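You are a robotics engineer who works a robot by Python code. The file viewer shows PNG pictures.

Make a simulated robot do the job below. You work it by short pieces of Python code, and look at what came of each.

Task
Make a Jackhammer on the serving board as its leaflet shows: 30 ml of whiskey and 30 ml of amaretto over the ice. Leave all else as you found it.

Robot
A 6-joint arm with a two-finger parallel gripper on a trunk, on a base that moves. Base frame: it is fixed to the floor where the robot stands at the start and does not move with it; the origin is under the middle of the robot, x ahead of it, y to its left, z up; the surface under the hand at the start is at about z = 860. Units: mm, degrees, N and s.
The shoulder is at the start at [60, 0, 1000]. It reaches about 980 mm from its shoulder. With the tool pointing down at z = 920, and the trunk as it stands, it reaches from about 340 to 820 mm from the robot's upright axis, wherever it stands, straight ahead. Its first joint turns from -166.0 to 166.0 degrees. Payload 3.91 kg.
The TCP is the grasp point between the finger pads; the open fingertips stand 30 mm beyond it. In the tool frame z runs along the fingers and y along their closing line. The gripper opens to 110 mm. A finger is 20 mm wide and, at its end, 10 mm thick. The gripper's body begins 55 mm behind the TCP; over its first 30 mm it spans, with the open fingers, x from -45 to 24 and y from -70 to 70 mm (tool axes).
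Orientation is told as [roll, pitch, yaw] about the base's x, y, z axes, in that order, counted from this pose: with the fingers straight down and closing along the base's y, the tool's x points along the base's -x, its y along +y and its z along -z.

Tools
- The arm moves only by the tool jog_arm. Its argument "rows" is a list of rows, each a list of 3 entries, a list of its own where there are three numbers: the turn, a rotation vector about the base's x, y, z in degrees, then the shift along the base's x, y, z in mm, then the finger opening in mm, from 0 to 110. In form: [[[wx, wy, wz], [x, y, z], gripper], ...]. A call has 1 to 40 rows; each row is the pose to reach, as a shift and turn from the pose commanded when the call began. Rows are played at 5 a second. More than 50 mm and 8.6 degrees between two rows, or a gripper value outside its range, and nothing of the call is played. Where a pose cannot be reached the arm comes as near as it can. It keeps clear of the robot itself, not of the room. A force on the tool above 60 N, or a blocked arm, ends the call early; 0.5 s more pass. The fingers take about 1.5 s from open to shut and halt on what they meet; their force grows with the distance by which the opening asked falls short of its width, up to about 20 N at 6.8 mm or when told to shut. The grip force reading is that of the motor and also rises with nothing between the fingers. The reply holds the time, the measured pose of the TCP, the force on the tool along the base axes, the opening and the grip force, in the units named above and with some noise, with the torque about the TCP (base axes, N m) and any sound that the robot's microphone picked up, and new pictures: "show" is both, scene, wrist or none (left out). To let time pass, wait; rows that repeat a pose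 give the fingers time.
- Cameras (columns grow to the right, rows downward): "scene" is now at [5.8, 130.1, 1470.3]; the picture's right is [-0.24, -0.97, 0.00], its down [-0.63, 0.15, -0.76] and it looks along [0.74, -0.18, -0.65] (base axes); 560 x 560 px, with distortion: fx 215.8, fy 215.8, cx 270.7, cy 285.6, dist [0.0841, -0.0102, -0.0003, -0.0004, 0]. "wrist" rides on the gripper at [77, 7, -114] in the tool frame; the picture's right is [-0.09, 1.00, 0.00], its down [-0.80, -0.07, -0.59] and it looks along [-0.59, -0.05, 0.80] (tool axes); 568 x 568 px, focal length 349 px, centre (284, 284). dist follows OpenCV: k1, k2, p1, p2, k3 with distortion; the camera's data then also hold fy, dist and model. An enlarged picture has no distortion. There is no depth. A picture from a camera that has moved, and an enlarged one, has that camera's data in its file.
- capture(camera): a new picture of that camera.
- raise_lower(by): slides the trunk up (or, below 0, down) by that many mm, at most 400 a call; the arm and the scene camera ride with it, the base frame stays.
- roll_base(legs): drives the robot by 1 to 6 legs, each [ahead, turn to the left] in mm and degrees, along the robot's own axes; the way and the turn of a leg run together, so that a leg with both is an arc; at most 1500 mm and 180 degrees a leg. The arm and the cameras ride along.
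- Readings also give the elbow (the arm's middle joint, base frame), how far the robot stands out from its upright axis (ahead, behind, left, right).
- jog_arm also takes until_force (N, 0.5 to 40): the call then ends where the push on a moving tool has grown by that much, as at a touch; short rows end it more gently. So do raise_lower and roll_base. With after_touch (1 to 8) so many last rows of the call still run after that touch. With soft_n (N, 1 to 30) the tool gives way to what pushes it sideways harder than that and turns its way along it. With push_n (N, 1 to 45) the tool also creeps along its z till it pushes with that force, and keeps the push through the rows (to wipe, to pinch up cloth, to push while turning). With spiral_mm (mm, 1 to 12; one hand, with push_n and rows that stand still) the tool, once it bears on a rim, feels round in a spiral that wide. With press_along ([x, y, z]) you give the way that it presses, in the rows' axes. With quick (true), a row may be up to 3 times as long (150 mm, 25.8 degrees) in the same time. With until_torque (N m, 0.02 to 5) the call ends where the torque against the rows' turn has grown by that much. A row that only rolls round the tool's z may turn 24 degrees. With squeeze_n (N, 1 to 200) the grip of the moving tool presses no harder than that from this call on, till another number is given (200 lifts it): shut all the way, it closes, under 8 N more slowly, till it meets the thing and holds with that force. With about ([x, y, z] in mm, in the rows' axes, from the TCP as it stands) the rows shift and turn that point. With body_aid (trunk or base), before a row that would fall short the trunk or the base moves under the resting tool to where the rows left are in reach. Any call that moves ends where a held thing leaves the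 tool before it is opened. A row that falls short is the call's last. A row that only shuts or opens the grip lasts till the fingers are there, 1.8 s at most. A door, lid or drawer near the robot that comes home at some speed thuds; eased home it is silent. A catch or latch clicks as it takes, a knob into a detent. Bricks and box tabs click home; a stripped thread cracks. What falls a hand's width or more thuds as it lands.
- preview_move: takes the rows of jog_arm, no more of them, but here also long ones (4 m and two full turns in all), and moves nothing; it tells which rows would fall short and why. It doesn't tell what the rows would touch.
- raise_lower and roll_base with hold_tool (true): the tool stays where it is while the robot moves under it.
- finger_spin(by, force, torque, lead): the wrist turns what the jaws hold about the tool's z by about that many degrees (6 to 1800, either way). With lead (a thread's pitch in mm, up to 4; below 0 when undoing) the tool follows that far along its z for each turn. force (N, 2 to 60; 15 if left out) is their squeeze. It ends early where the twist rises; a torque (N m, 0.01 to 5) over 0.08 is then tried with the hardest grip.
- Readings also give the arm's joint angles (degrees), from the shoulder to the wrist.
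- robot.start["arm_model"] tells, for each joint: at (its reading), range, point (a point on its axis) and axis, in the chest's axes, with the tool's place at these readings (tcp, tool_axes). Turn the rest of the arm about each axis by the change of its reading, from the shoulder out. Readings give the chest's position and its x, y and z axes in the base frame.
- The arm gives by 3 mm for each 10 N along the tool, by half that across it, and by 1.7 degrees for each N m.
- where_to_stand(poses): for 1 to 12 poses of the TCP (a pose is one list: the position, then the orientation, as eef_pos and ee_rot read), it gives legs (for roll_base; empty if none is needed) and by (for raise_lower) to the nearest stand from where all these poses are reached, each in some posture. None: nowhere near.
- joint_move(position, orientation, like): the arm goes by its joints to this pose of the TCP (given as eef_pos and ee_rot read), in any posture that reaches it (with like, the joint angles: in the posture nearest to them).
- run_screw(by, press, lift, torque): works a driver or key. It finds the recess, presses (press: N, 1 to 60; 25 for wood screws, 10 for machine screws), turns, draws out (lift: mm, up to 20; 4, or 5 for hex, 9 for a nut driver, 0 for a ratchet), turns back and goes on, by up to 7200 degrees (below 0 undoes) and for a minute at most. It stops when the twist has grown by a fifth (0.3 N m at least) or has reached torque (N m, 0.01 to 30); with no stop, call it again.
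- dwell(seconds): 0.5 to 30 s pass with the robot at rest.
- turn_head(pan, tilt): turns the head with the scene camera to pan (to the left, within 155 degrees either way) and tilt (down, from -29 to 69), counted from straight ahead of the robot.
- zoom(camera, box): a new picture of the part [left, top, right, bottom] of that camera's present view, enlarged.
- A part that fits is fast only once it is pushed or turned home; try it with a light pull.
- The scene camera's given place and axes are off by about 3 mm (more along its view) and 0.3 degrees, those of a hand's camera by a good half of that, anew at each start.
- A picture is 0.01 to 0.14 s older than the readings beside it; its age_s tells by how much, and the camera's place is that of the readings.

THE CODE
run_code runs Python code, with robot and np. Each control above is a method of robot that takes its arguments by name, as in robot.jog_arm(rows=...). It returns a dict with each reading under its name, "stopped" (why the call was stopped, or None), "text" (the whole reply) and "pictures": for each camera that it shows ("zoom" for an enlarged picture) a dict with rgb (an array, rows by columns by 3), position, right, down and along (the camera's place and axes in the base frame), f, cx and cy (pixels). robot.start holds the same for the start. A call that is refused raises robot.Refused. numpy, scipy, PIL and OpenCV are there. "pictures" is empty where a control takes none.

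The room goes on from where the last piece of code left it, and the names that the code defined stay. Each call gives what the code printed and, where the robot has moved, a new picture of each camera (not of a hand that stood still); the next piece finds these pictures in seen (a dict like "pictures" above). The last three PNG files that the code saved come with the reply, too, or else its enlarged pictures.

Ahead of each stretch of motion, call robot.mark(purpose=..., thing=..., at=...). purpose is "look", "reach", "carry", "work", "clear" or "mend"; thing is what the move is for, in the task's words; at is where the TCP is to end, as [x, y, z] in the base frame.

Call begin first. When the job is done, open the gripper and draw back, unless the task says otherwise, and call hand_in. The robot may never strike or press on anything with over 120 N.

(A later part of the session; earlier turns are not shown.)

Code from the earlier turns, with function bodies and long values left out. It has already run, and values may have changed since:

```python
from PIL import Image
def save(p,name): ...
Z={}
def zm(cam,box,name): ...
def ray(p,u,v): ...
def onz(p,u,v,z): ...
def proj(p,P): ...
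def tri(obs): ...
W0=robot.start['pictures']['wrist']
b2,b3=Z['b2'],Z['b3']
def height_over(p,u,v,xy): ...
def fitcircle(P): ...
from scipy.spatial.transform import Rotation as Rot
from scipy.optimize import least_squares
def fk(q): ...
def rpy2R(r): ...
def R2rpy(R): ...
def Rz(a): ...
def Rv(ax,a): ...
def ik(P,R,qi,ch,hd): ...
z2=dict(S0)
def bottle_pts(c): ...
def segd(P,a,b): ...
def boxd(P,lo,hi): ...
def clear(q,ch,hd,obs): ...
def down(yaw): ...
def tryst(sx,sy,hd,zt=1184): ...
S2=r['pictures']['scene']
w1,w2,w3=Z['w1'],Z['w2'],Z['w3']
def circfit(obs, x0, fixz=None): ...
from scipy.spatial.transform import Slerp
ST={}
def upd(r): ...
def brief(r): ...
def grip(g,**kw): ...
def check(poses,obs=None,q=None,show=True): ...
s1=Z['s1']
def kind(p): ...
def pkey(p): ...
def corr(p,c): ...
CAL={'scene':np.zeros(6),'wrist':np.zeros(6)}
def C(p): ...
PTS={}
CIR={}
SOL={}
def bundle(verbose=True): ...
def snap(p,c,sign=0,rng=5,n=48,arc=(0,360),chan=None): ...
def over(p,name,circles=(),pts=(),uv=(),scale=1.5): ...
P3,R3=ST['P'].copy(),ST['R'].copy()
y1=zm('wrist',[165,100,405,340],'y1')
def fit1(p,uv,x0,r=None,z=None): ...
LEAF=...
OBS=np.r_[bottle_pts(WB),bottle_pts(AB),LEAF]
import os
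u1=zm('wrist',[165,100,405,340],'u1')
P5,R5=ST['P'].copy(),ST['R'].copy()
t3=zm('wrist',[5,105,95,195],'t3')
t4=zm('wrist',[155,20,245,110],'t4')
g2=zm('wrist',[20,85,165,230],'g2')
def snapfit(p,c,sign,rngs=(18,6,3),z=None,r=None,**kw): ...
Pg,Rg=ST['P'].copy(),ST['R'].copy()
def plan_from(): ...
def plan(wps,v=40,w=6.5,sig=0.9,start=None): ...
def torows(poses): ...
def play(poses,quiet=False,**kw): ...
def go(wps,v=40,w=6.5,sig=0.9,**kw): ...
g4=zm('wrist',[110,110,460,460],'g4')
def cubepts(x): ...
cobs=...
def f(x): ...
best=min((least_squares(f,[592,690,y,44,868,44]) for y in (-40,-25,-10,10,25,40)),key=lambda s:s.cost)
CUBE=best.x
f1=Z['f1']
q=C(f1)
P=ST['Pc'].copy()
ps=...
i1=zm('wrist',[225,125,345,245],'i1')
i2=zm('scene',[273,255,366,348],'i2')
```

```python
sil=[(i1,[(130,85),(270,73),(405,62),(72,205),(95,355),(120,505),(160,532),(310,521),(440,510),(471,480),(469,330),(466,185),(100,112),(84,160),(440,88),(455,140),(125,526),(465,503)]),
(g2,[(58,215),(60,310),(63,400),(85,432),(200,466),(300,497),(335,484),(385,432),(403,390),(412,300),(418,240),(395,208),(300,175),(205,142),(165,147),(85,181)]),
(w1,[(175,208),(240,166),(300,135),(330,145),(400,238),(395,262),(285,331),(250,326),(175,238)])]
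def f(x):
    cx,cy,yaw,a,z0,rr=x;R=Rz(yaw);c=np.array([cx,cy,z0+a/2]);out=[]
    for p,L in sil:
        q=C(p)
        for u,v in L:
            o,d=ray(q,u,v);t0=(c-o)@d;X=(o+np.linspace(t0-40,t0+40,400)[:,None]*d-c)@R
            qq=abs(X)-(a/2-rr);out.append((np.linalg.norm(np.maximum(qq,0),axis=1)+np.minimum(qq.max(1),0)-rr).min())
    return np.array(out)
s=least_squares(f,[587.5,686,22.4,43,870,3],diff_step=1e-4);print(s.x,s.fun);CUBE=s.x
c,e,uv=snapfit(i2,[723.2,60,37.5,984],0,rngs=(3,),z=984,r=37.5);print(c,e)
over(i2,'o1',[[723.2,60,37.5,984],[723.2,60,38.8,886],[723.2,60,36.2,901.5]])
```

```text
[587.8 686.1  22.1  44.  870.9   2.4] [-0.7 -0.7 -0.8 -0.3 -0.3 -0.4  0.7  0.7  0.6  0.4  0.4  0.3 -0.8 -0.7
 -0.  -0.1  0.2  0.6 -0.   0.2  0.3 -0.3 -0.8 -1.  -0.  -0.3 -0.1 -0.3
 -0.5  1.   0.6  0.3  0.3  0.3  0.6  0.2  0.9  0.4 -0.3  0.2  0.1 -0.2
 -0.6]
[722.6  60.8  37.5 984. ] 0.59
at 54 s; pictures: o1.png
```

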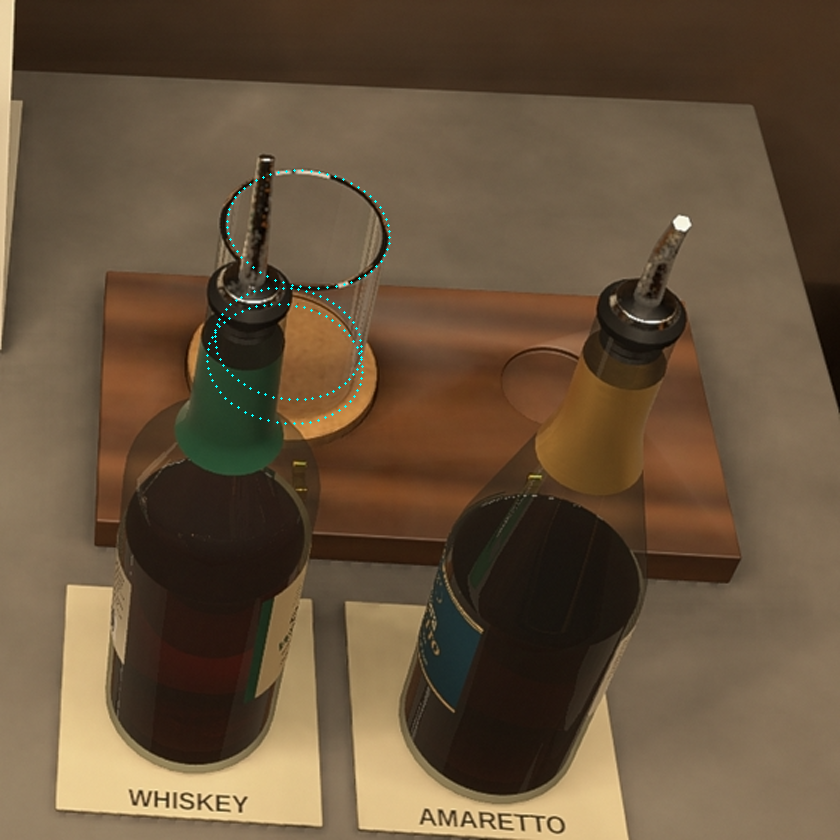

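```python
r=go([((587.8,686.1,934),down(22.2),62,18)])
r=grip(0,squeeze_n=15)
Pi,Ri=ST['P'].copy(),ST['R'].copy()
```

```text
t 55.2 stop None P [589.0, 685.9, 933.3] rot [0.1, 0.2, 22.3] F [0.2, -0.1, -0.5] M [0.02, -0.03, -0.02] gap 62.2 ff 0.0 q [49.7, 47.9, 0.0, 98.1, 0.4, 34.2, 17.9] chz 1183.5
   err [ 1.2 -0.2 -0.7] [0.  0.2 0.1]
t 56.4 stop None P [589.2, 686.3, 932.8] rot [0.1, 0.2, 22.2] F [-0.4, -0.7, 1.0] M [-0.03, 0.01, 0.01] gap 44.5 ff 13.3 q [49.7, 48.0, 0.0, 98.0, 0.4, 34.2, 18.0] chz 1183.5
    mean force: [-0.07, 0.11, 0.06]
at 56 s; pictures: scene, wrist
```

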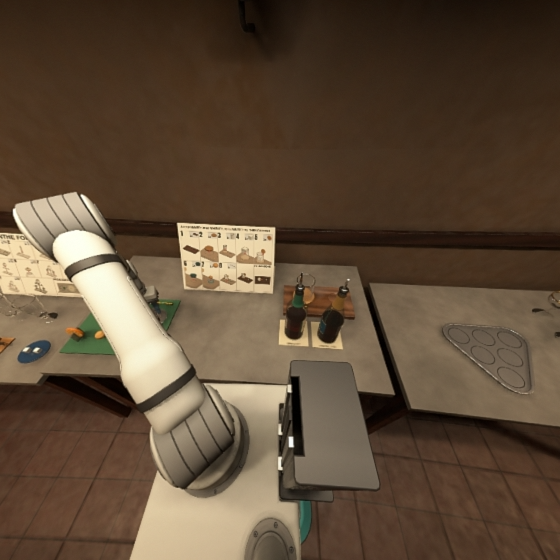

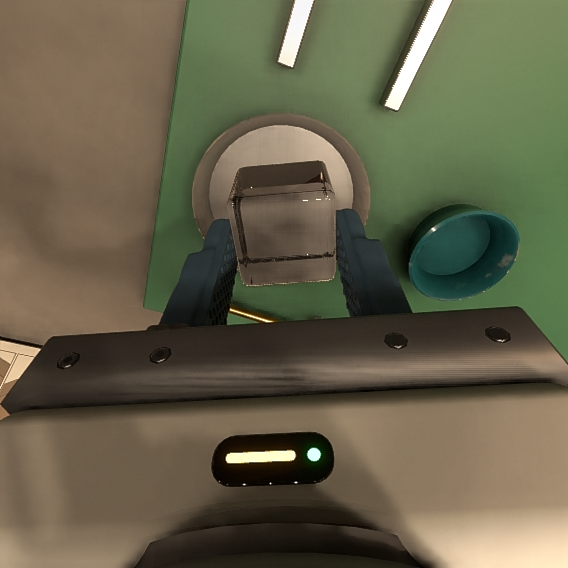

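```python
j1=zm('wrist',[175,130,395,350],'j1');j0=zm('wrist',[395,185,535,325],'j0')
robot.mark(purpose='carry',thing='ice cube',at=[723.2,60.3,995])
ps=plan([((590,684,1000),None,None,25),((630,540,1050),down(16),None),((695,260,1080),down(2),None),((723.2,66,1080),down(-2),None,35),((723.2,60.3,1060),None,None,20)],v=42);check(ps)
r=play(ps)
```

```text
24 rows; ik err 0.0 max dq 4.7 {'fore': (104, 23), 'wrist': (105, 18), 'body': (114, 16), 'cam': (45, 18)} end q [115.4  42.5   0.   83.7   0.   53.8 -23. ]
t 61.5 stop None P [722.0, 57.7, 1057.6] rot [0.3, 0.0, -2.2] F [-0.6, 0.7, 0.2] M [0.02, 0.01, -0.01] gap 44.5 ff 13.4 q [115.5, 42.4, 0.0, 84.0, 0.3, 53.7, -23.1] chz 1183.5
   err [-1.2 -2.6 -2.4] [ 0.3 -0.  -0.2]
at 62 s; pictures: scene, wrist, j1.png, j0.png
```

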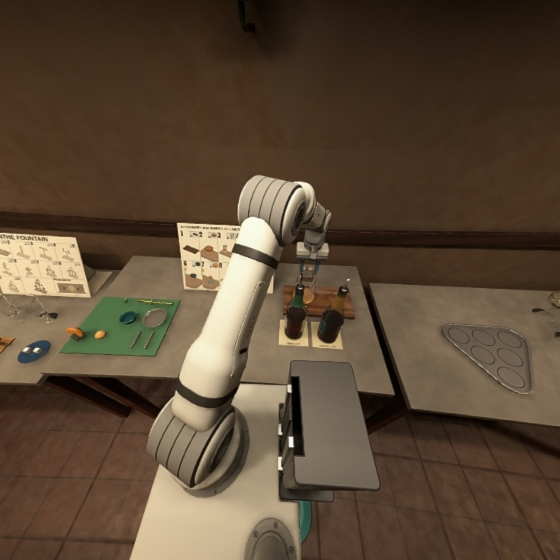

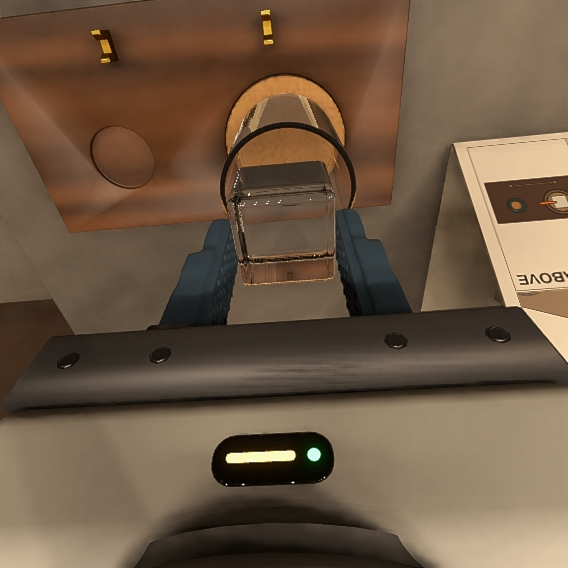

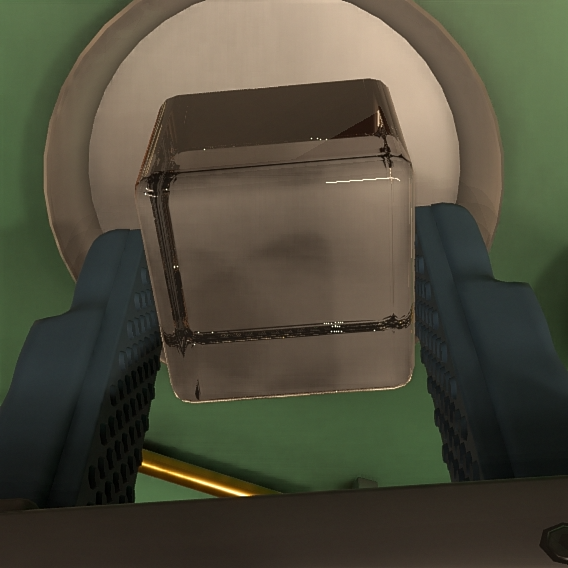

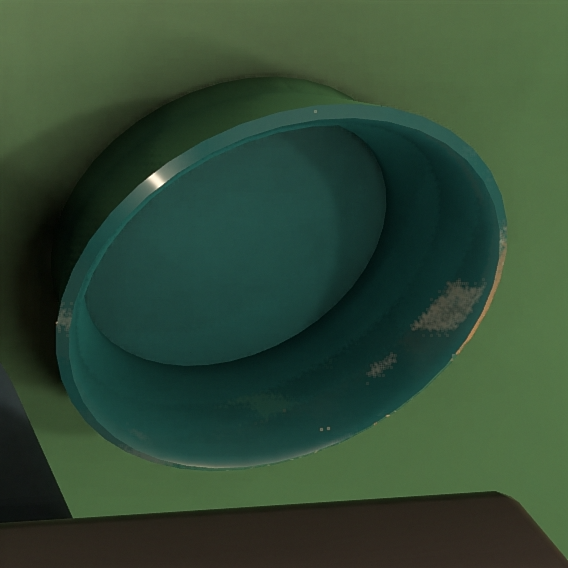

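```python
k1=zm('wrist',[200,90,380,270],'k1');k2=zm('wrist',[70,105,175,210],'k2');k3=zm('wrist',[70,0,290,220],'k3')
def intool(p,P=None,R=None):
    P=ST['P'] if P is None else P;R=ST['R'] if R is None else R
    q=corr(p,CAL['wrist']);return {**q,'position':R.T@(q['position']-P),'right':R.T@q['right'],'down':R.T@q['down'],'along':R.T@q['along']}
q=intool(k1);print(q['position'])
qq=intool(j1,Pi,Ri);print('tips',onz(qq,139,229,29.5),onz(qq,414,207,29.5),'cube',onz(qq,135,190,21),onz(qq,415,168,21),onz(qq,270,86,63),onz(qq,290,397,20))
co,e,uo=snapfit(k1,[723,60.3,38.7,984],1,rngs=(16,6,3),z=984,n=30,arc=(80,280));print(co,e,ST['R'].T@(co[[0,1,3]]-ST['P']))
c2,e=fit1(k1,uo,co,r=38.8);print(c2,e,ST['R'].T@(c2[[0,1,3]]-ST['P']))
over(k1,'k1',[co],uv=uo)
p,R,_=fk(ST['q']);print(Rz(ST['hd'])@p+ST['ch'])
```

```text
[  76.7    8.8 -116.1]
tips [  9.  -23.4  29.5] [ 9.  24.7 29.5] cube [ 19.8 -20.9  21. ] [19.7 23.8 21. ] [21.3  0.5 63. ] [-22.8   0.6  20. ]
[722.5  62.1  38.4 984. ] 0.07 [-0.3  4.1 73.6]
[723.3  62.1  38.8 981.8] 0.07 [-1.2  4.  75.8]
[ 721.8   60.1 1059.5]
at 62 s; pictures: k2.png, k3.png, k1.png
```

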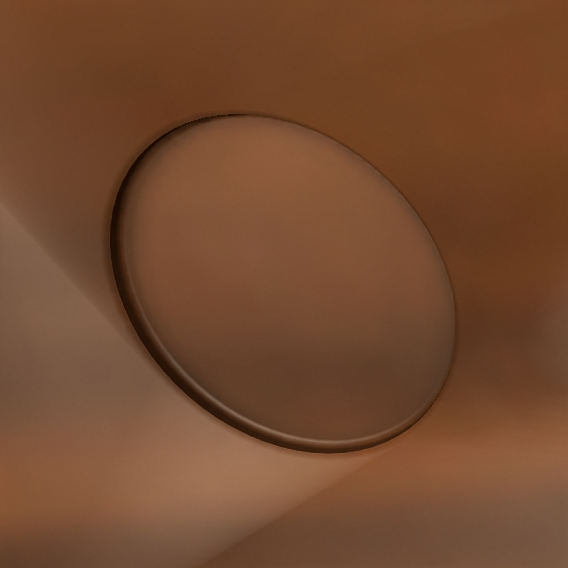

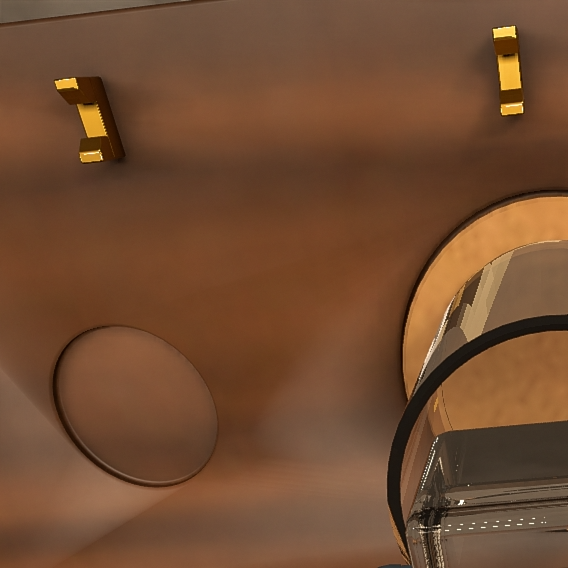

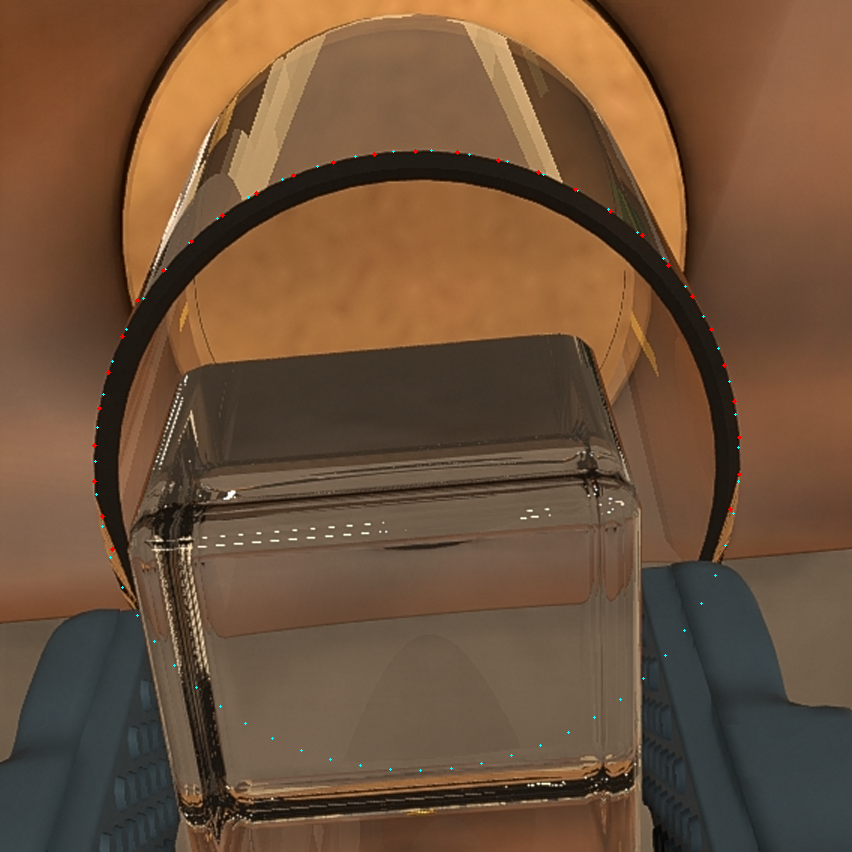

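```python
prs=[(W0,np.array(robot.start['eef_pos']),rpy2R(robot.start['ee_rot'])),(y1,P3,R3),(u1,P5,R5),(g4,Pg,Rg),(j1,Pi,Ri),(k1,ST['P'],ST['R'])]
def camM(p):
    M=np.array([p['right'],p['down'],p['along']]).T;u,_,vt=np.linalg.svd(M);return u@vt
for p,P,R in prs: print(R.T@(p['position']-P))
MT=Rot.from_matrix([R.T@camM(p) for p,P,R in prs]).mean().as_matrix();CT=np.array([77.,7,-114])
print([round(np.degrees(Rot.from_matrix(R.T@camM(p)@MT.T).magnitude()),2) for p,P,R in prs])
def tcpof(p):
    R=camM(p)@MT.T;return p['position']-R@CT,R
def intool(p): return corr({**p,'position':CT,'right':MT[:,0],'down':MT[:,1],'along':MT[:,2]},CAL['wrist'])
qq=intool(j1);print('tips',onz(qq,139,229,29.5),onz(qq,414,207,29.5),'cube',onz(qq,135,190,21),onz(qq,415,168,21),onz(qq,270,86,63),onz(qq,290,397,20))
Pt,Rt=tcpof(k1);print(Pt,R2rpy(Rt),ST['Pc'],Rt.T@(co[[0,1,3]]-Pt),Rt.T@(c2[[0,1,3]]-Pt))
for u,v in [(104,232),(85,255),(72,310),(36,322),(0,405),(455,205),(478,228),(495,280),(528,283),(566,370)]:
    o,d=ray(qq,u,v);print([np.round(o+d*(x-o[0])/d[0],1).tolist() for x in (9,6)])
```

```text
[  75.4    6.1 -113.8]
[  76.3    7.6 -113.6]
[  76.     8.1 -114.4]
[  76.2    6.7 -115.1]
[  76.8    7.5 -115. ]
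[  76.7    8.6 -115.9]
[np.float64(0.11), np.float64(0.06), np.float64(0.2), np.float64(0.05), np.float64(0.17), np.float64(0.05)]
tips [  9.8 -23.9  29.5] [ 9.7 23.8 29.5] cube [ 20.5 -21.5  21. ] [20.3 23.  21. ] [21.9 -0.2 63. ] [-21.8  -0.2  20. ]
[ 722.4   59.4 1059.5] [ 0.3 -0.  -2.2] [ 723.2   60.3 1060. ] [ 0.1  2.3 75.5] [-0.8  2.3 77.7]
[[9.0, -30.5, 31.1], [6.0, -32.2, 37.5]]
[[9.0, -32.4, 22.7], [6.0, -34.1, 28.7]]
[[9.0, -31.1, 4.5], [6.0, -32.8, 9.7]]
[[9.0, -36.1, 1.7], [6.0, -38.0, 6.9]]
[[9.0, -36.3, -19.0], [6.0, -38.2, -14.8]]
[[9.0, 30.9, 30.5], [6.0, 32.0, 36.9]]
[[9.0, 33.3, 21.1], [6.0, 34.4, 27.1]]
[[9.0, 32.8, 3.8], [6.0, 33.9, 9.0]]
[[9.0, 37.3, 2.2], [6.0, 38.6, 7.3]]
[[9.0, 37.2, -20.2], [6.0, 38.5, -16.0]]
at 62 s; pictures: none, as the robot has not moved
```

```python
CT=np.array([76.6,7.1,-114.3])
GL=np.array([722.9,61.6]);ZRIM=983.3
r=go([((723.6,62.6,1052),None,None,6),((723.6,62.6,993.5),None,None,5)],sig=.4,until_force=2.5)
k4=zm('wrist',[150,110,430,390],'k4');print(tcpof(k4)[0])
```

```text
t 64.8 stop None P [724.6, 61.7, 992.3] rot [0.3, 0.0, -2.2] F [-0.6, 0.2, -1.5] M [-0.02, -0.02, 0.0] gap 44.5 ff 13.1 q [115.2, 47.9, 0.0, 85.4, 0.4, 46.8, -22.9] chz 1183.5
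   err [ 1.  -0.9 -1.2] [ 0.3 -0.  -0.2]
[724.7  63.  992.1]
at 65 s; pictures: scene, wrist, k4.png
```

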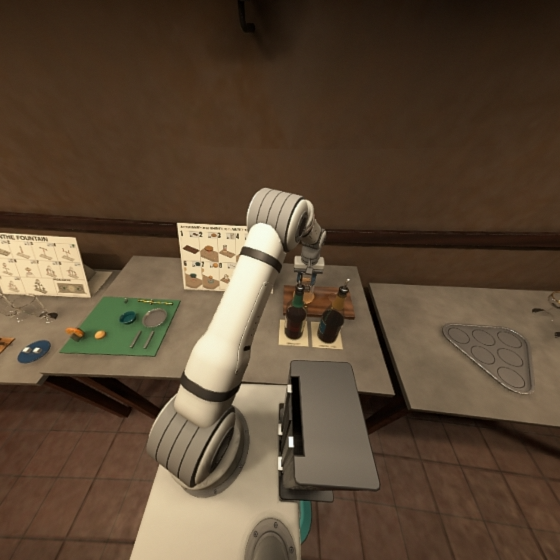

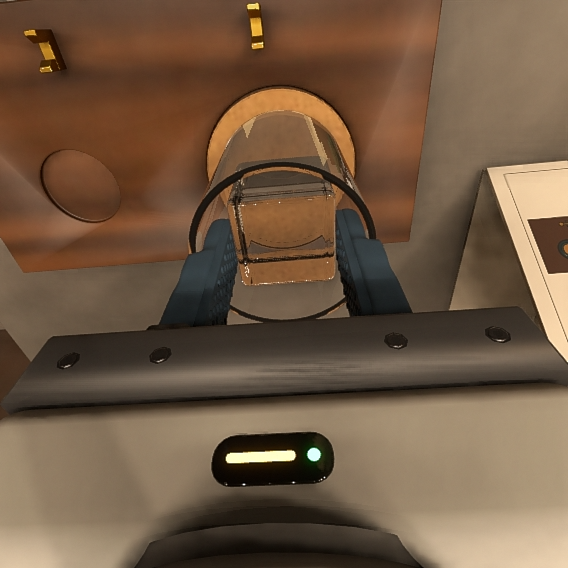

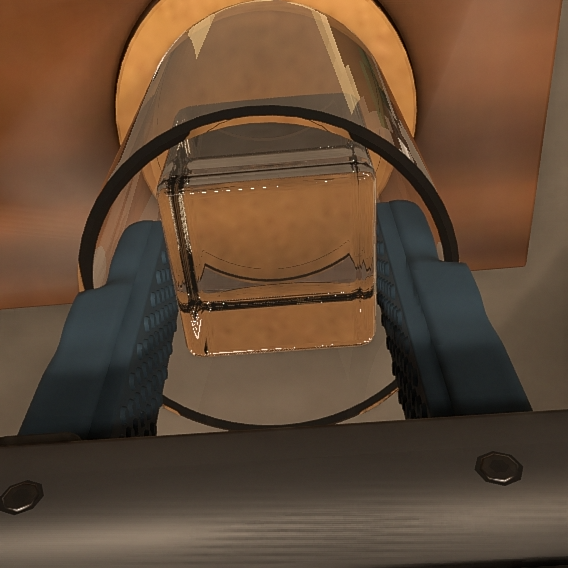

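```python
robot.mark(purpose='clear',thing='ice cube',at=[722.5,61.5,1040])
P=ST['Pc']+[-1.2,-1.2,0];R=ST['Rc']
r=play([(P,R,0),(P,R,48),(P,R,48),(P,R,48),(P,R,48)])
r=go([(P+[0,0,50],None,48,14)],sig=.7)
```

```text
t 65.9 stop None P [722.8, 61.5, 992.5] rot [0.3, 0.0, -2.2] F [0.7, -0.2, 0.2] M [0.0, -0.01, 0.03] gap 47.2 ff 0.1 q [115.3, 47.9, 0.0, 85.5, 0.4, 46.7, -23.0] chz 1183.5
    mean force: [-0.12, 0.15, -0.2]
   err [ 0.4  0.1 -1. ] [ 0.3 -0.  -0.2]
t 67.4 stop None P [722.6, 60.9, 1043.0] rot [0.3, -0.1, -2.2] F [-0.8, -0.3, 0.4] M [-0.03, 0.02, 0.0] gap 47.4 ff 0.0 q [115.4, 43.6, 0.0, 84.8, 0.3, 51.7, -23.0] chz 1183.5
   err [ 0.2 -0.5 -0.5] [ 0.3 -0.1 -0.2]
at 67 s; pictures: scene, wrist
```

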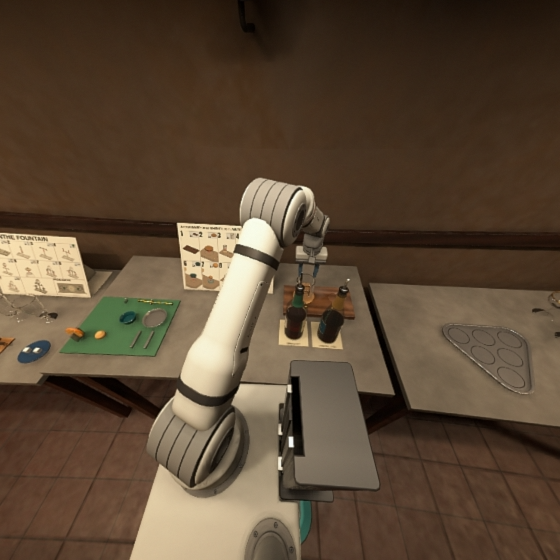

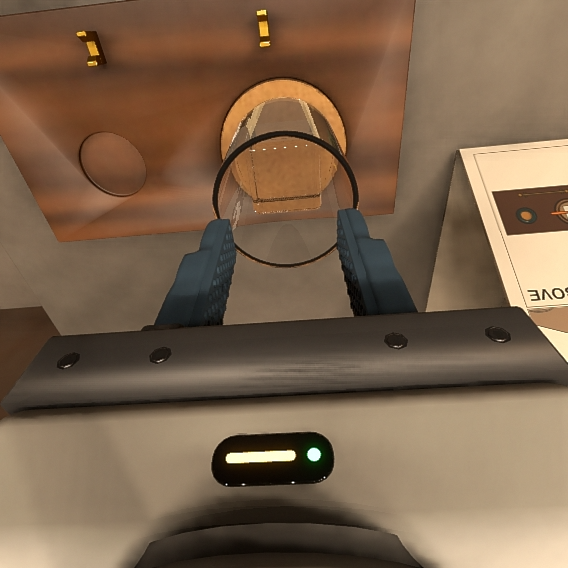

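```python
l1=zm('wrist',[195,100,375,280],'l1');l0=zm('wrist',[60,110,165,215],'l0');l4=zm('wrist',[60,0,280,220],'l4')
co,e,uo=snapfit(l1,[722.9,61.6,38.7,983.3],1,rngs=(10,5,3),z=983.3,n=36);ci,e2,ui=snapfit(l1,co-[0,0,2.6,0],-1,rngs=(5,3),z=983.3,n=36);print(co,e,ci,e2)
m1=zm('scene',[268,268,348,348],'m1')
def big(p,name,box,k=3):
    Image.fromarray(p['rgb'].astype('uint8')).crop(box).resize(((box[2]-box[0])*k,(box[3]-box[1])*k),Image.BICUBIC).save(name+'.png')
for n in ('l0','l4','m1'): os.remove(n+'.png')
save(l1,'l1.png')
big(s1,'o1',(30,20,250,480),2);big(s1,'o2',(250,60,480,490),2)
```

```text
[723.6  62.8  38.4 983.3] 0.17 [724.1  62.6  35.8 983.3] 0.03
at 67 s; pictures: l1.png, o1.png, o2.png
```

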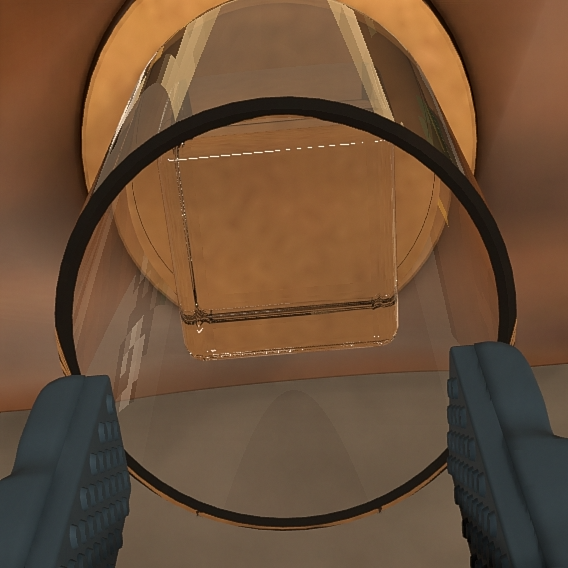

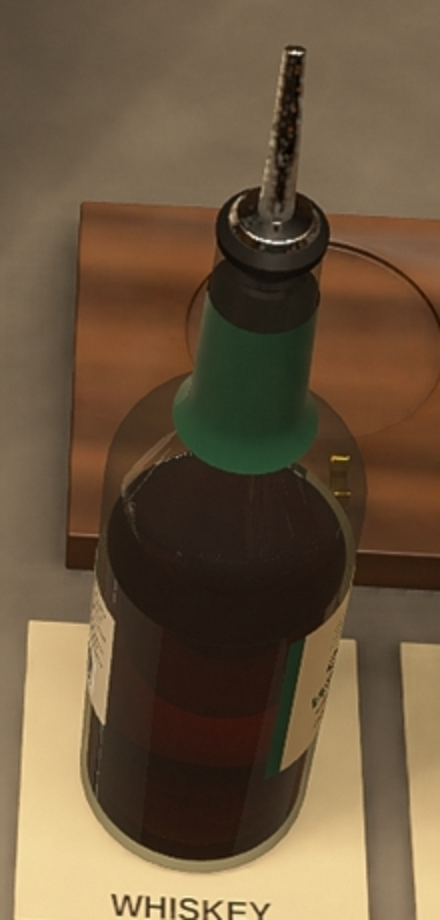

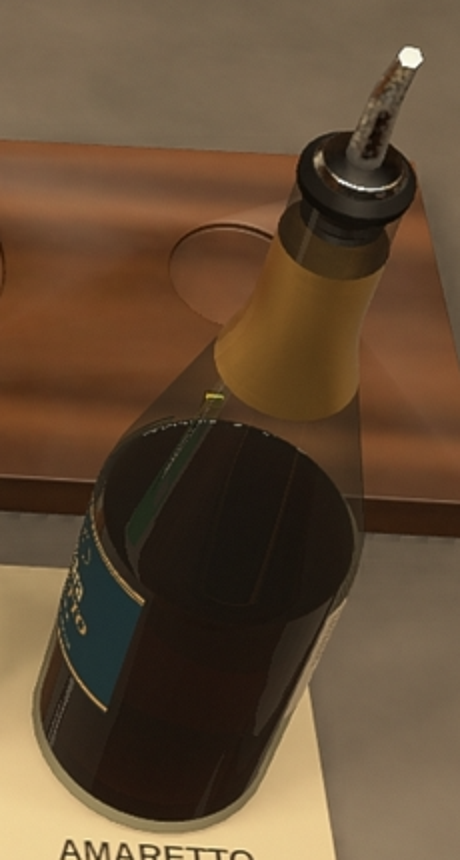

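```python
GL=np.array([723.5,62.3])
CIR['wbase']=[(b2,[(41,470),(46,495),(70,522),(110,544),(150,551),(180,543)]),(z2,[(118,465),(130,481),(163,491),(195,483),(211,465)]),(s1,[(71,408),(80,434),(100,450),(126,456),(155,449),(175,431)])]
CIR['abase']=[(b3,[(21,385),(27,415),(60,457),(110,492),(170,507),(215,498)]),(z2,[(282,440),(295,458),(327,467),(360,458),(377,438)]),(s1,[(266,418),(274,446),(300,468),(335,476),(365,467),(382,450)])]
CIR['wlev']=[(b2,[(161,305),(175,285),(205,279),(260,291),(310,322),(333,360),(325,390),(285,404),(230,390),(180,352)]),(z2,[(97,330),(115,304),(145,296),(175,302),(192,328),(175,356),(143,363),(112,353)]),(s1,[(84,290),(100,258),(185,260),(203,295),(185,332),(143,346),(100,328)])]
CIR['alev']=[(b3,[(190,250),(205,220),(240,212),(300,226),(360,265),(405,320),(415,355),(395,381),(350,381),(280,355),(215,305)]),(z2,[(281,315),(298,292),(330,284),(362,293),(381,320),(362,345),(328,350),(295,338)]),(s1,[(301,305),(320,278),(355,269),(400,284),(426,325),(410,362),(365,372),(318,350)])]
SOL.update(wbase=np.array([546,113,37.5,862.]),abase=np.array([542,-19,40,862.]),wlev=np.array([546,113,34,975.]),alev=np.array([542,-19,37,985.]))
PTS['atip']=[(z2,336,55),(s1,455,89)];PTS['acol']=[(z2,335,122),(s1,432,143)];PTS['wcol']=[(z2,122,148),(b2,452,100),(s1,168,131)]
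PTS['r1t']+=[(t4,186,203),(k3,493,27)];PTS['r2t']=[(t3,144,219),(k3,54,80)];PTS['r2u']=[(t3,287,391),(k3,82,162)];PTS['r2b']=[(t3,406,322),(k3,126,158)]
CIR['rec2']+=[(k2,[tuple(u) for u in snap(k2,SOL['rec2'],sign=1,rng=14,n=16)])]
bundle()
```

```text
stirR [664.5 643.9 871.9] [-0.  -0.1 -0.8  0.4  0.1 -0.7]
stirL [670.2 783.3 882.2] [ 1.2 -0.5  0.  -0.9 -0.3 -1.   0.  -0.3  1.1 -0.4  0.2  1. ]
matFL [442.3 965.3 864.1] [-0.1  0.1 -1.  -0.7 -0.4 -0.2 -0.5  0.2]
matBR [690.1 618.  863.5] [ 0.6  0.3 -0.6  0. ]
matBL [698.3 954.1 868.1] [-0.2 -0.4 -0.   0.5  0.6  0.7]
plateF [480.8 924.6 908.3] [ 0.8 -0.8  0.3  0.2  2.1  0.2 -0.6 -0.7]
wtip [ 555.6  109.8 1191.4] [ 0.4 -0.3  0.1  0.2 -0.5  0.1]
bFR [ 615.2 -144.3  883.5] [ 0.  -0.2  0.5 -0.  -0.3  0.5]
bFL [627.3 153.  879.1] [-0.6 -0.5  1.1  0.1]
bBL [786.9 147.7 879.5] [ 0.5  0.6 -0.1 -0.  -1.3  0.1  0.   0.1]
acardFR [481.  -74.2 862.1] [-0.8  0.8  0.1 -0.   0.2 -1.4  0.2 -0.1]
wcardFL [489.2 169.5 860.5] [-0.5 -1.1  0.6  0.1  0.2  0.3]
acardFL [485.8  40.2 860.7] [-0.3  1.5 -0.2 -1.2  0.5  0.2  0.8  0.1]
plateB [520.4 923.2 908.8] [ 0.1 -0.1 -0.   0.1]
r1a [637.4  61.3 880.1] [-0.4 -0.7  0.4  0.3]
r1b [655.2  60.3 880.2] [ 0.3  0.8 -0.3 -0.4]
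r1t [637.1  55.2 894.9] [-0.3 -0.6  0.   0.3  0.3 -0.3 -0.1  1.1]
r1u [654.8  54.7 895. ] [-0. -0.  0.  0.]
atip [ 522.8  -17.1 1199.2] [-0.  0.  0. -0.]
acol [ 533.7  -20.7 1148.6] [ 0.6 -0.2 -0.5  0.1]
wcol [ 537.8  111.4 1148. ] [-1.2 -1.2  0.4  2.  -0.7 -0.3]
r2t [633.3 -55.6 894.6] [-0.  -0.   0.   0.1]
r2u [651.  -56.5 894. ] [-0.2 -0.4  0.1  1.5]
r2b [651.3 -50.2 879.7] [ 0.2  0.4 -0.1 -1.3]
coaster [600.4 882.4  46.7 876.2] [1.1, 1.2, 0.6]
rec1 [722.5  60.2  48.5 878.5] [1.2, 1.6, 0.9, 1.2]
rim [482.9 792.2  37.3 962.5] [1.2, 1.6, 0.5, 0.8]
rec2 [717.5 -75.   25.6 879. ] [1.1, 1.0, 1.5, 0.6]
coast2 [721.6  60.6  46.9 885. ] [0.7, 0.4]
wbase [545.2 110.7  37.3 861.7] [1.3, 1.2, 1.1]
abase [535.4 -20.6  40.1 867.6] [2.6, 1.2, 1.4]
wlev [540.8 111.3  35.5 999.5] [1.1, 2.7, 1.1]
alev [536.8 -21.2  37.2 985.6] [2.1, 1.4, 0.7]
{'scene': [3.35, 0.66, -1.23, -0.02, 0.03, 0.26], 'wrist': [-0.44, 0.08, -0.83, -0.0, -0.08, 0.01]}
at 67 s; pictures: none, as the robot has not moved
```

```python
for z in (1200,1250,1300,1350,1400): print(z,[onz(S2,u,v,z)[:2] for u,v in [(291,361),(353,363),(379,489),(296,487)]])
print('plate',[onz(S2,u,v,1017)[:2] for u,v in [(215,383),(280,386),(299,505),(297,555),(131,555)]])
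print('W0',fit1(W0,[(355,243),(362,225),(385,214),(405,213)],[540,-19,40,863],r=40,z=863),fit1(W0,[(476,234),(490,218),(512,211),(535,217)],[545,112,37.5,863],r=37.5,z=863))
for nm in ('wbase','abase'): print(nm,[fit1(p,uv,SOL[nm],z=863) for p,uv in CIR[nm]])
def side(psi,pitch):
    # tool z along heading psi, pitched down; camera (tool x) on top
    z=np.array([np.cos(np.radians(psi))*np.cos(np.radians(pitch)),np.sin(np.radians(psi))*np.cos(np.radians(pitch)),-np.sin(np.radians(pitch))])
    x=np.array([0,0,1.])-z[2]*z;x/=np.linalg.norm(x);return np.array([x,np.cross(z,x),z]).T
def iks(P,R,ch=None):
    ch=ST['ch'] if ch is None else ch;out=[]
    for j5 in (-140,-70,0,70,140):
        for j6 in (-80,80):
            for j7 in (-110,0,110):
                w=np.array(P)-205*R[:,2];q,e=ik(P,R,[90-np.degrees(np.arctan2(w[1]-ch[1]-60,w[0]-ch[0])),50,0,110,j5,j6,j7],ch,ST['hd'])
                if e<1 and not any(abs(q-o).max()<3 for o in out): out.append(q)
    return out
for psi in (-90,-75,-60): print('W',psi,iks((545,112,970),side(psi,15)))
for psi in (-10,0,15,30): print('A',psi,iks((537,-20,970),side(psi,22)))
```

```text
1200 [array([282.7, 152.5]), array([285.6,  25.5]), array([105.4,  31.3]), array([ 99.8, 150.2])]
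1250 [array([261.3, 156.4]), array([263.8,  43.7]), array([104. ,  48.8]), array([ 99. , 154.3])]
1300 [array([239.9, 160.3]), array([242.1,  61.9]), array([102.5,  66.4]), array([ 98.2, 158.5])]
1350 [array([218.5, 164.2]), array([220.3,  80.1]), array([101.1,  83.9]), array([ 97.4, 162.6])]
1400 [array([197., 168.]), array([198.6,  98.3]), array([ 99.7, 101.5]), array([ 96.6, 166.8])]
plate [array([292.4, 347.9]), array([291.2, 170. ]), array([ 78.7, 130.3]), array([ 20.9, 137.2]), array([ 13.1, 427.7])]
W0 (array([537.4, -18.4,  40. , 863. ]), 0.47) (array([545.1, 113.8,  37.5, 863. ]), 0.41)
wbase [(array([544.9, 111.3,  37.8, 863. ]), 0.55), (array([545.7, 109.4,  38.4, 863. ]), 0.24), (array([543.4, 111.8,  36.5, 863. ]), 0.38)]
abase [(array([540.1, -23. ,  41.5, 863. ]), 0.46), (array([538.7, -20.9,  39.4, 863. ]), 0.28), (array([536.6, -20.7,  39. , 863. ]), 0.56)]
W -90 [array([ 92.1,  53.2,   0. , 126.5, -91.7,  75. ,  -0.3])]
W -75 [array([  93.5,   52.9,    0. ,  134.5, -109.9,   77.4,    7.2])]
W -60 [array([  98. ,   53.7,    0. ,  141.2, -129.8,   84.4,   11.8]), array([  98. ,   53.7,    0. ,  141.2,   50.2,  -84.3, -168.2])]
A -10 [array([149.1,  49.1,   0. , 131.5, 131.4,  68.4,  -0.5])]
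A 0 [array([152. ,  49.6,   0. , 127.1, 117.1,  66.5,   3.2])]
A 15 [array([ 154.3,   51.2,    0. ,  119.1,  -83. ,  -66.5, -169.6]), array([154.3,  51.2,   0. , 119.1,  97. ,  66.5,  10.4])]
A 30 [array([ 154.7,   53.5,    0. ,  110.1, -100.6,  -70.1, -162.6]), array([154.7,  53.5,   0. , 110.1,  79.4,  70.1,  17.4])]
at 67 s; pictures: none, as the robot has not moved
```

```python
WB=np.array([544.5,112.]);AB=np.array([537.5,-19.5])
def bottle_pts(c,bend,R=40):
    L=[]
    for z in np.arange(870,1145,8):
        r=R if z<1030 else (R-(z-1030)*0.5 if z<1066 else 20)
        L.append([c[0],c[1],z,r])
    for s in np.linspace(0,1,6): L.append([c[0]+bend*s,c[1],1145+50*s,6])
    return np.array(L)
GLP=np.array([[GL[0]+36*np.cos(a),GL[1]+36*np.sin(a),z,4] for a in np.linspace(0,6.28,24) for z in (900,920,940,960,980)])
WP,AP=bottle_pts(WB,13,38),bottle_pts(AB,-14,40)
def selfpts(ch):
    L=[[x,y,z,8] for x in np.linspace(-57,57,5) for y in np.linspace(-182,-107,4) for z in np.linspace(-150,135,10)]
    L+=[[120,y,-172,8] for y in np.linspace(-130,165,10)]
    return np.array(L)+[ch[0],ch[1],ch[2],0]
def clear(q,ch,hd,obs,g=110):
    p,R,pts=fk(q);Rc=Rz(hd);p=Rc@p+ch;R=Rc@R;pts=pts@Rc.T+ch
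    P=obs[:,:3];r=obs[:,3];L=(P-p)@R;La=L.copy();La[:,1]=abs(La[:,1]);S=selfpts(ch)
    cor=np.array([[x,y,z] for x in (-45,24) for y in (-70,70) for z in (-115,-55)]+[[x,y,30] for x in (-10,10) for y in (-g/2-10,g/2+10)]+[[100,y,z] for y in (-20,32) for z in (-145,-95)])@R.T+p
    return dict(fore=(segd(P,pts[4],pts[5])-r-50).min(),wrist=(segd(P,pts[5],p-R[:,2]*120)-r-42).min(),
      body=(boxd(L,[-45,-70,-115],[24,70,-55])-r).min(),cam=(boxd(L,[20,-20,-145],[100,32,-95])-r).min(),
      fing=(boxd(La,[-10,g/2,-55],[10,g/2+15,30])-r).min(),table=min(cor[:,2].min(),pts[5][2]-55)-860,
      self=min((segd(S[:,:3],pts[1],pts[3])-68).min(),(segd(S[:,:3],pts[4],pts[5])-60).min()))
def check(poses,obs=None,q=None,show=True,ch=None):
    obs=OBS if obs is None else obs;q=ST['q'] if q is None else q;ch=ST['ch'] if ch is None else ch;m={};dq=0;em=0;qs=[]
    for i,(P,R,g) in enumerate(poses):
        qn,e=ik(P,R,q,ch,ST['hd']);dq=max(dq,abs(qn-q).max());q=qn;em=max(em,e);qs.append(q)
        for k,x in clear(q,ch,ST['hd'],obs,g).items():
            if x<m.get(k,(1e9,))[0]:m[k]=(round(float(x)),i)
    if show: print(len(poses),'rows; ik err',round(em,1),'max dq',round(dq,1),m,'end q',q)
    return np.array(qs)
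OBS=np.r_[WP,AP,LEAF,GLP]
RW=side(-93,0)
mid=Slerp([0,1],Rot.from_matrix([ST['Rc'],RW]))
ps=plan([((700,200,1065),mid(.12).as_matrix(),90),((600,270,1030),mid(.65).as_matrix(),110),((551,235,975),RW,110,30),((549.2,202,972),RW,110,25)],v=42,w=7.5)
qs=check(ps);print(qs[::3])
print(robot.preview_move(rows=torows(ps))['text'])
```

```text
22 rows; ik err 0.0 max dq 4.9 {'fore': (94, 0), 'wrist': (116, 2), 'body': (107, 2), 'cam': (56, 2), 'fing': (30, 0), 'table': (57, 21), 'self': (60, 0)} end q [ 78.3  61.4   0.  118.7 -74.9  90.    0.1]
[[114.9  43.3   0.   85.   -0.4  51.8 -22.5]
 [105.1  38.6   0.   92.1  -8.6  53.6 -13. ]
 [ 94.6  38.    0.   96.1 -21.8  61.6  -5.9]
 [ 86.7  40.9   0.  100.2 -35.   70.3  -3.8]
 [ 79.   45.2   0.  105.4 -45.8  78.5  -3.2]
 [ 75.3  52.3   0.  111.3 -58.   84.3  -2.9]
 [ 75.1  60.1   0.  117.1 -70.4  89.5  -1.2]
 [ 78.3  61.4   0.  118.7 -74.9  90.    0.1]]
every row is in reach
at 67 s; pictures: scene, wrist
```

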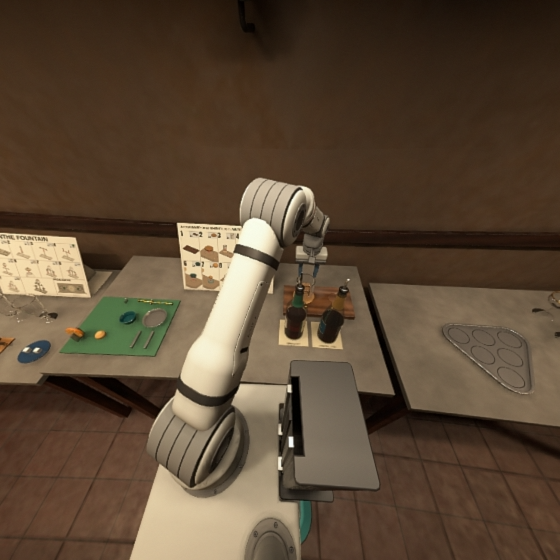

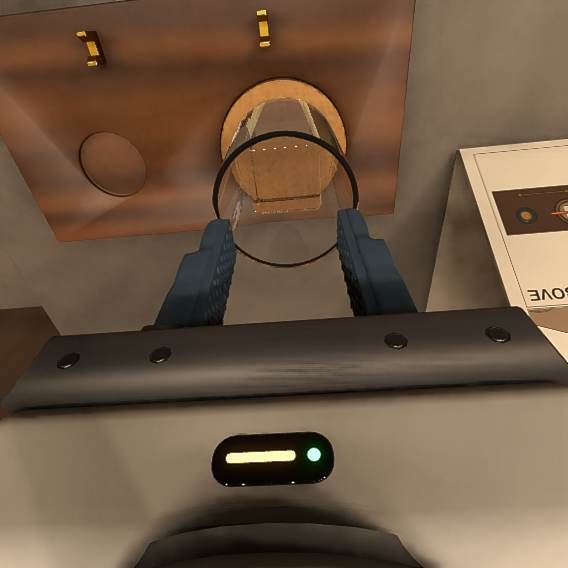

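```python
def rollR(psi,th): return side(psi,0)@Rv([0,0,1],-th)
for h in (-25,-35,-45):
    for th in (45,100):
        P=np.r_[GL-240*np.array([np.cos(np.radians(h)),np.sin(np.radians(h))]),1005 if th<88 else 1045]
        q,e=ik(P,rollR(h-90,th),qs[-1],ST['ch'],ST['hd']);print(h,th,P,q,round(e,1),{k:round(v) for k,v in clear(q,ST['ch'],ST['hd'],np.r_[AP,LEAF,GLP],75).items()})
robot.mark(purpose='reach',thing='whiskey bottle',at=[544.5,112,972])
r=play(ps)
```

```text
-25 45 [ 506.   163.7 1005. ] [ 86.6  57.1   0.  117.2 -61.4  92.8 -50. ] 0.0 {'fore': 156, 'wrist': 164, 'body': 142, 'cam': 163, 'fing': 97, 'table': 64, 'self': 99}
-25 100 [ 506.   163.7 1045. ] [  86.6   51.3    0.   119.7  -61.6   94.3 -107.9] 0.0 {'fore': 175, 'wrist': 183, 'body': 184, 'cam': 136, 'fing': 120, 'table': 112, 'self': 99}
-35 45 [ 526.9  200.  1005. ] [ 84.9  59.1   0.  107.6 -50.3  98.6 -55.1] 0.0 {'fore': 111, 'wrist': 119, 'body': 141, 'cam': 157, 'fing': 130, 'table': 64, 'self': 99}
-35 100 [ 526.9  200.  1045. ] [  84.9   53.7    0.   110.1  -50.7  100.4 -112.4] 0.0 {'fore': 130, 'wrist': 138, 'body': 180, 'cam': 124, 'fing': 153, 'table': 112, 'self': 99}
-45 45 [ 553.8  232.  1005. ] [ 84.5  62.2   0.   96.8 -41.  106.1 -58.6] 0.0 {'fore': 63, 'wrist': 71, 'body': 111, 'cam': 125, 'fing': 156, 'table': 64, 'self': 99}
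-45 100 [ 553.8  232.  1045. ] [  84.5   57.1    0.    99.3  -41.6  108.1 -115.4] 0.0 {'fore': 82, 'wrist': 90, 'body': 145, 'cam': 92, 'fing': 185, 'table': 112, 'self': 99}
t 72.1 stop None P [550.8, 201.9, 970.0] rot [-84.7, 90.0, 2.0] F [-0.3, -1.2, 0.0] M [0.0, 0.01, 0.0] gap 109.9 ff 0.1 q [78.1, 61.5, 0.0, 118.5, -74.5, 90.0, 0.1] chz 1183.5
   err [ 1.6 -0.1 -2. ] [-0.  -0.  -0.3]
at 72 s; pictures: scene, wrist
```

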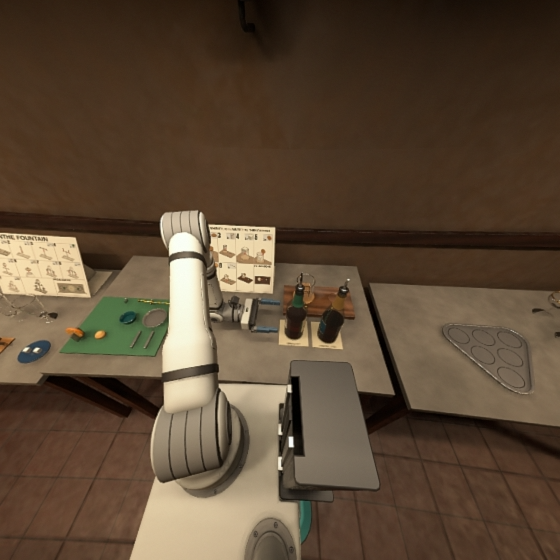

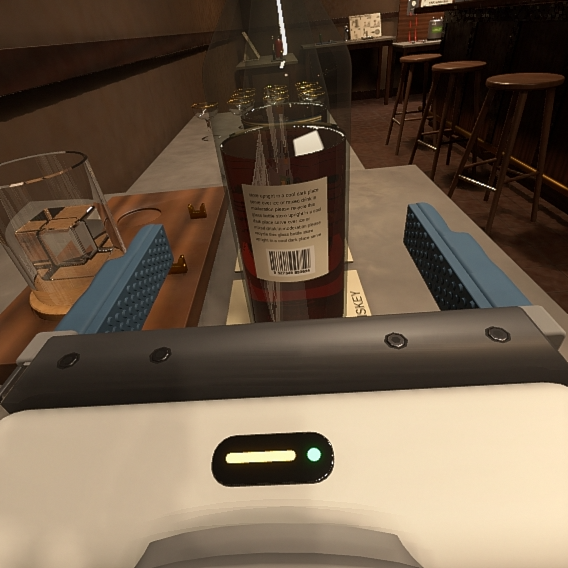

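```python
n1=zm('wrist',[205,85,365,245],'n1');n2=zm('wrist',[0,140,190,330],'n2');n3=zm('wrist',[150,0,420,270],'n3')
print(tcpof(n1)[0])
```

```text
[549.7 203.5 970.3]
at 72 s; pictures: n1.png, n2.png, n3.png
```

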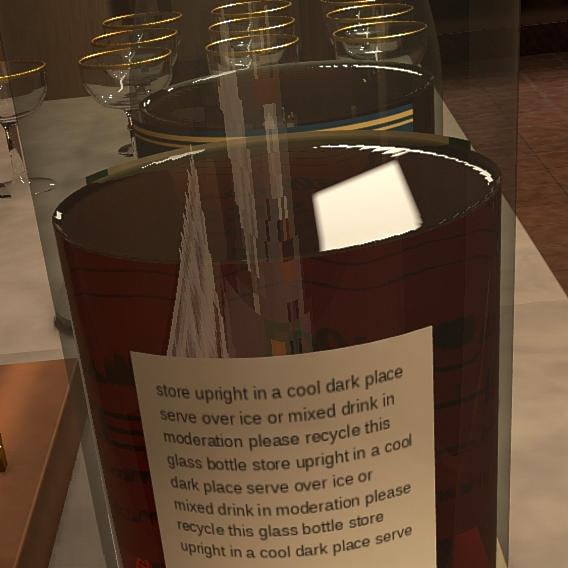

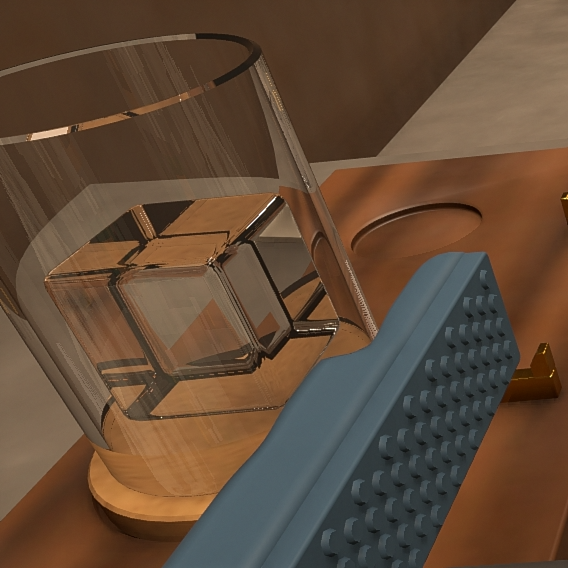

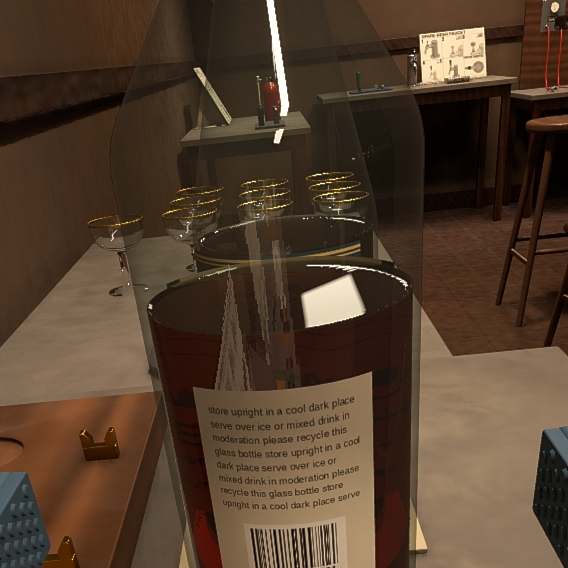

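```python
big(n1,'o2',(30,110,540,290),2)
CIR['wlev']=CIR['wlev'][:3]+[(n1,[(52,215),(75,242),(130,257),(220,261),(320,251),(420,228),(480,206),(501,183),(470,160),(100,183)])]
CIR['rim2']=[(n2,[(50,133),(130,115),(200,91),(243,68),(258,50),(230,38),(190,36),(100,47),(20,68)]),(l1,[tuple((a+b)/2) for a,b in zip(uo,ui)])]
SOL['rim2']=np.array([723.5,62,37.3,983.])
bundle(False);print(SOL['wlev'],SOL['rim2'],SOL['wbase'])
def axisdist(p,u,v,c):
    o,d=ray(C(p),u,v);t=np.dot(np.array(c[:2])-o[:2],d[:2])/np.dot(d[:2],d[:2]);P=o+t*d
    return np.round([np.cross(d[:2]/np.linalg.norm(d[:2]),P[:2]-c[:2]),P[2]],1)
for u,v in [(111,165),(135,290),(160,430),(424,150),(422,290),(418,480),(125,90),(150,30),(400,60),(365,10)]: print((u,v),axisdist(n3,u,v,SOL['wlev']))
over(n1,'o1',[SOL['wlev']]);over(n2,'o3',[SOL['rim2'],[*SOL['rim2'][:2],36.1,901.5],[*SOL['rim2'][:2],38.7,886]])
```

```text
{'scene': [3.41, 0.39, -1.45, -0.02, 0.05, 0.28], 'wrist': [-1.22, 0.15, -2.17, 0.05, -0.03, -0.02]}
[543.9 110.4  35.7 996.9] [722.8  61.4  37.4 983.8] [545.5 110.3  37.3 861.7]
(111, 165) [  37.7 1031. ]
(135, 290) [  37.9 1002.7]
(160, 430) [ 38.6 963.9]
(424, 150) [ -38.  1027.3]
(422, 290) [-38.2 995.5]
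(418, 480) [-38.3 939.8]
(125, 90) [  31.3 1045.1]
(150, 30) [  23.5 1055.4]
(400, 60) [ -32.2 1045.1]
(365, 10) [ -24.5 1054.7]
at 72 s; pictures: o2.png, o1.png, o3.png
```

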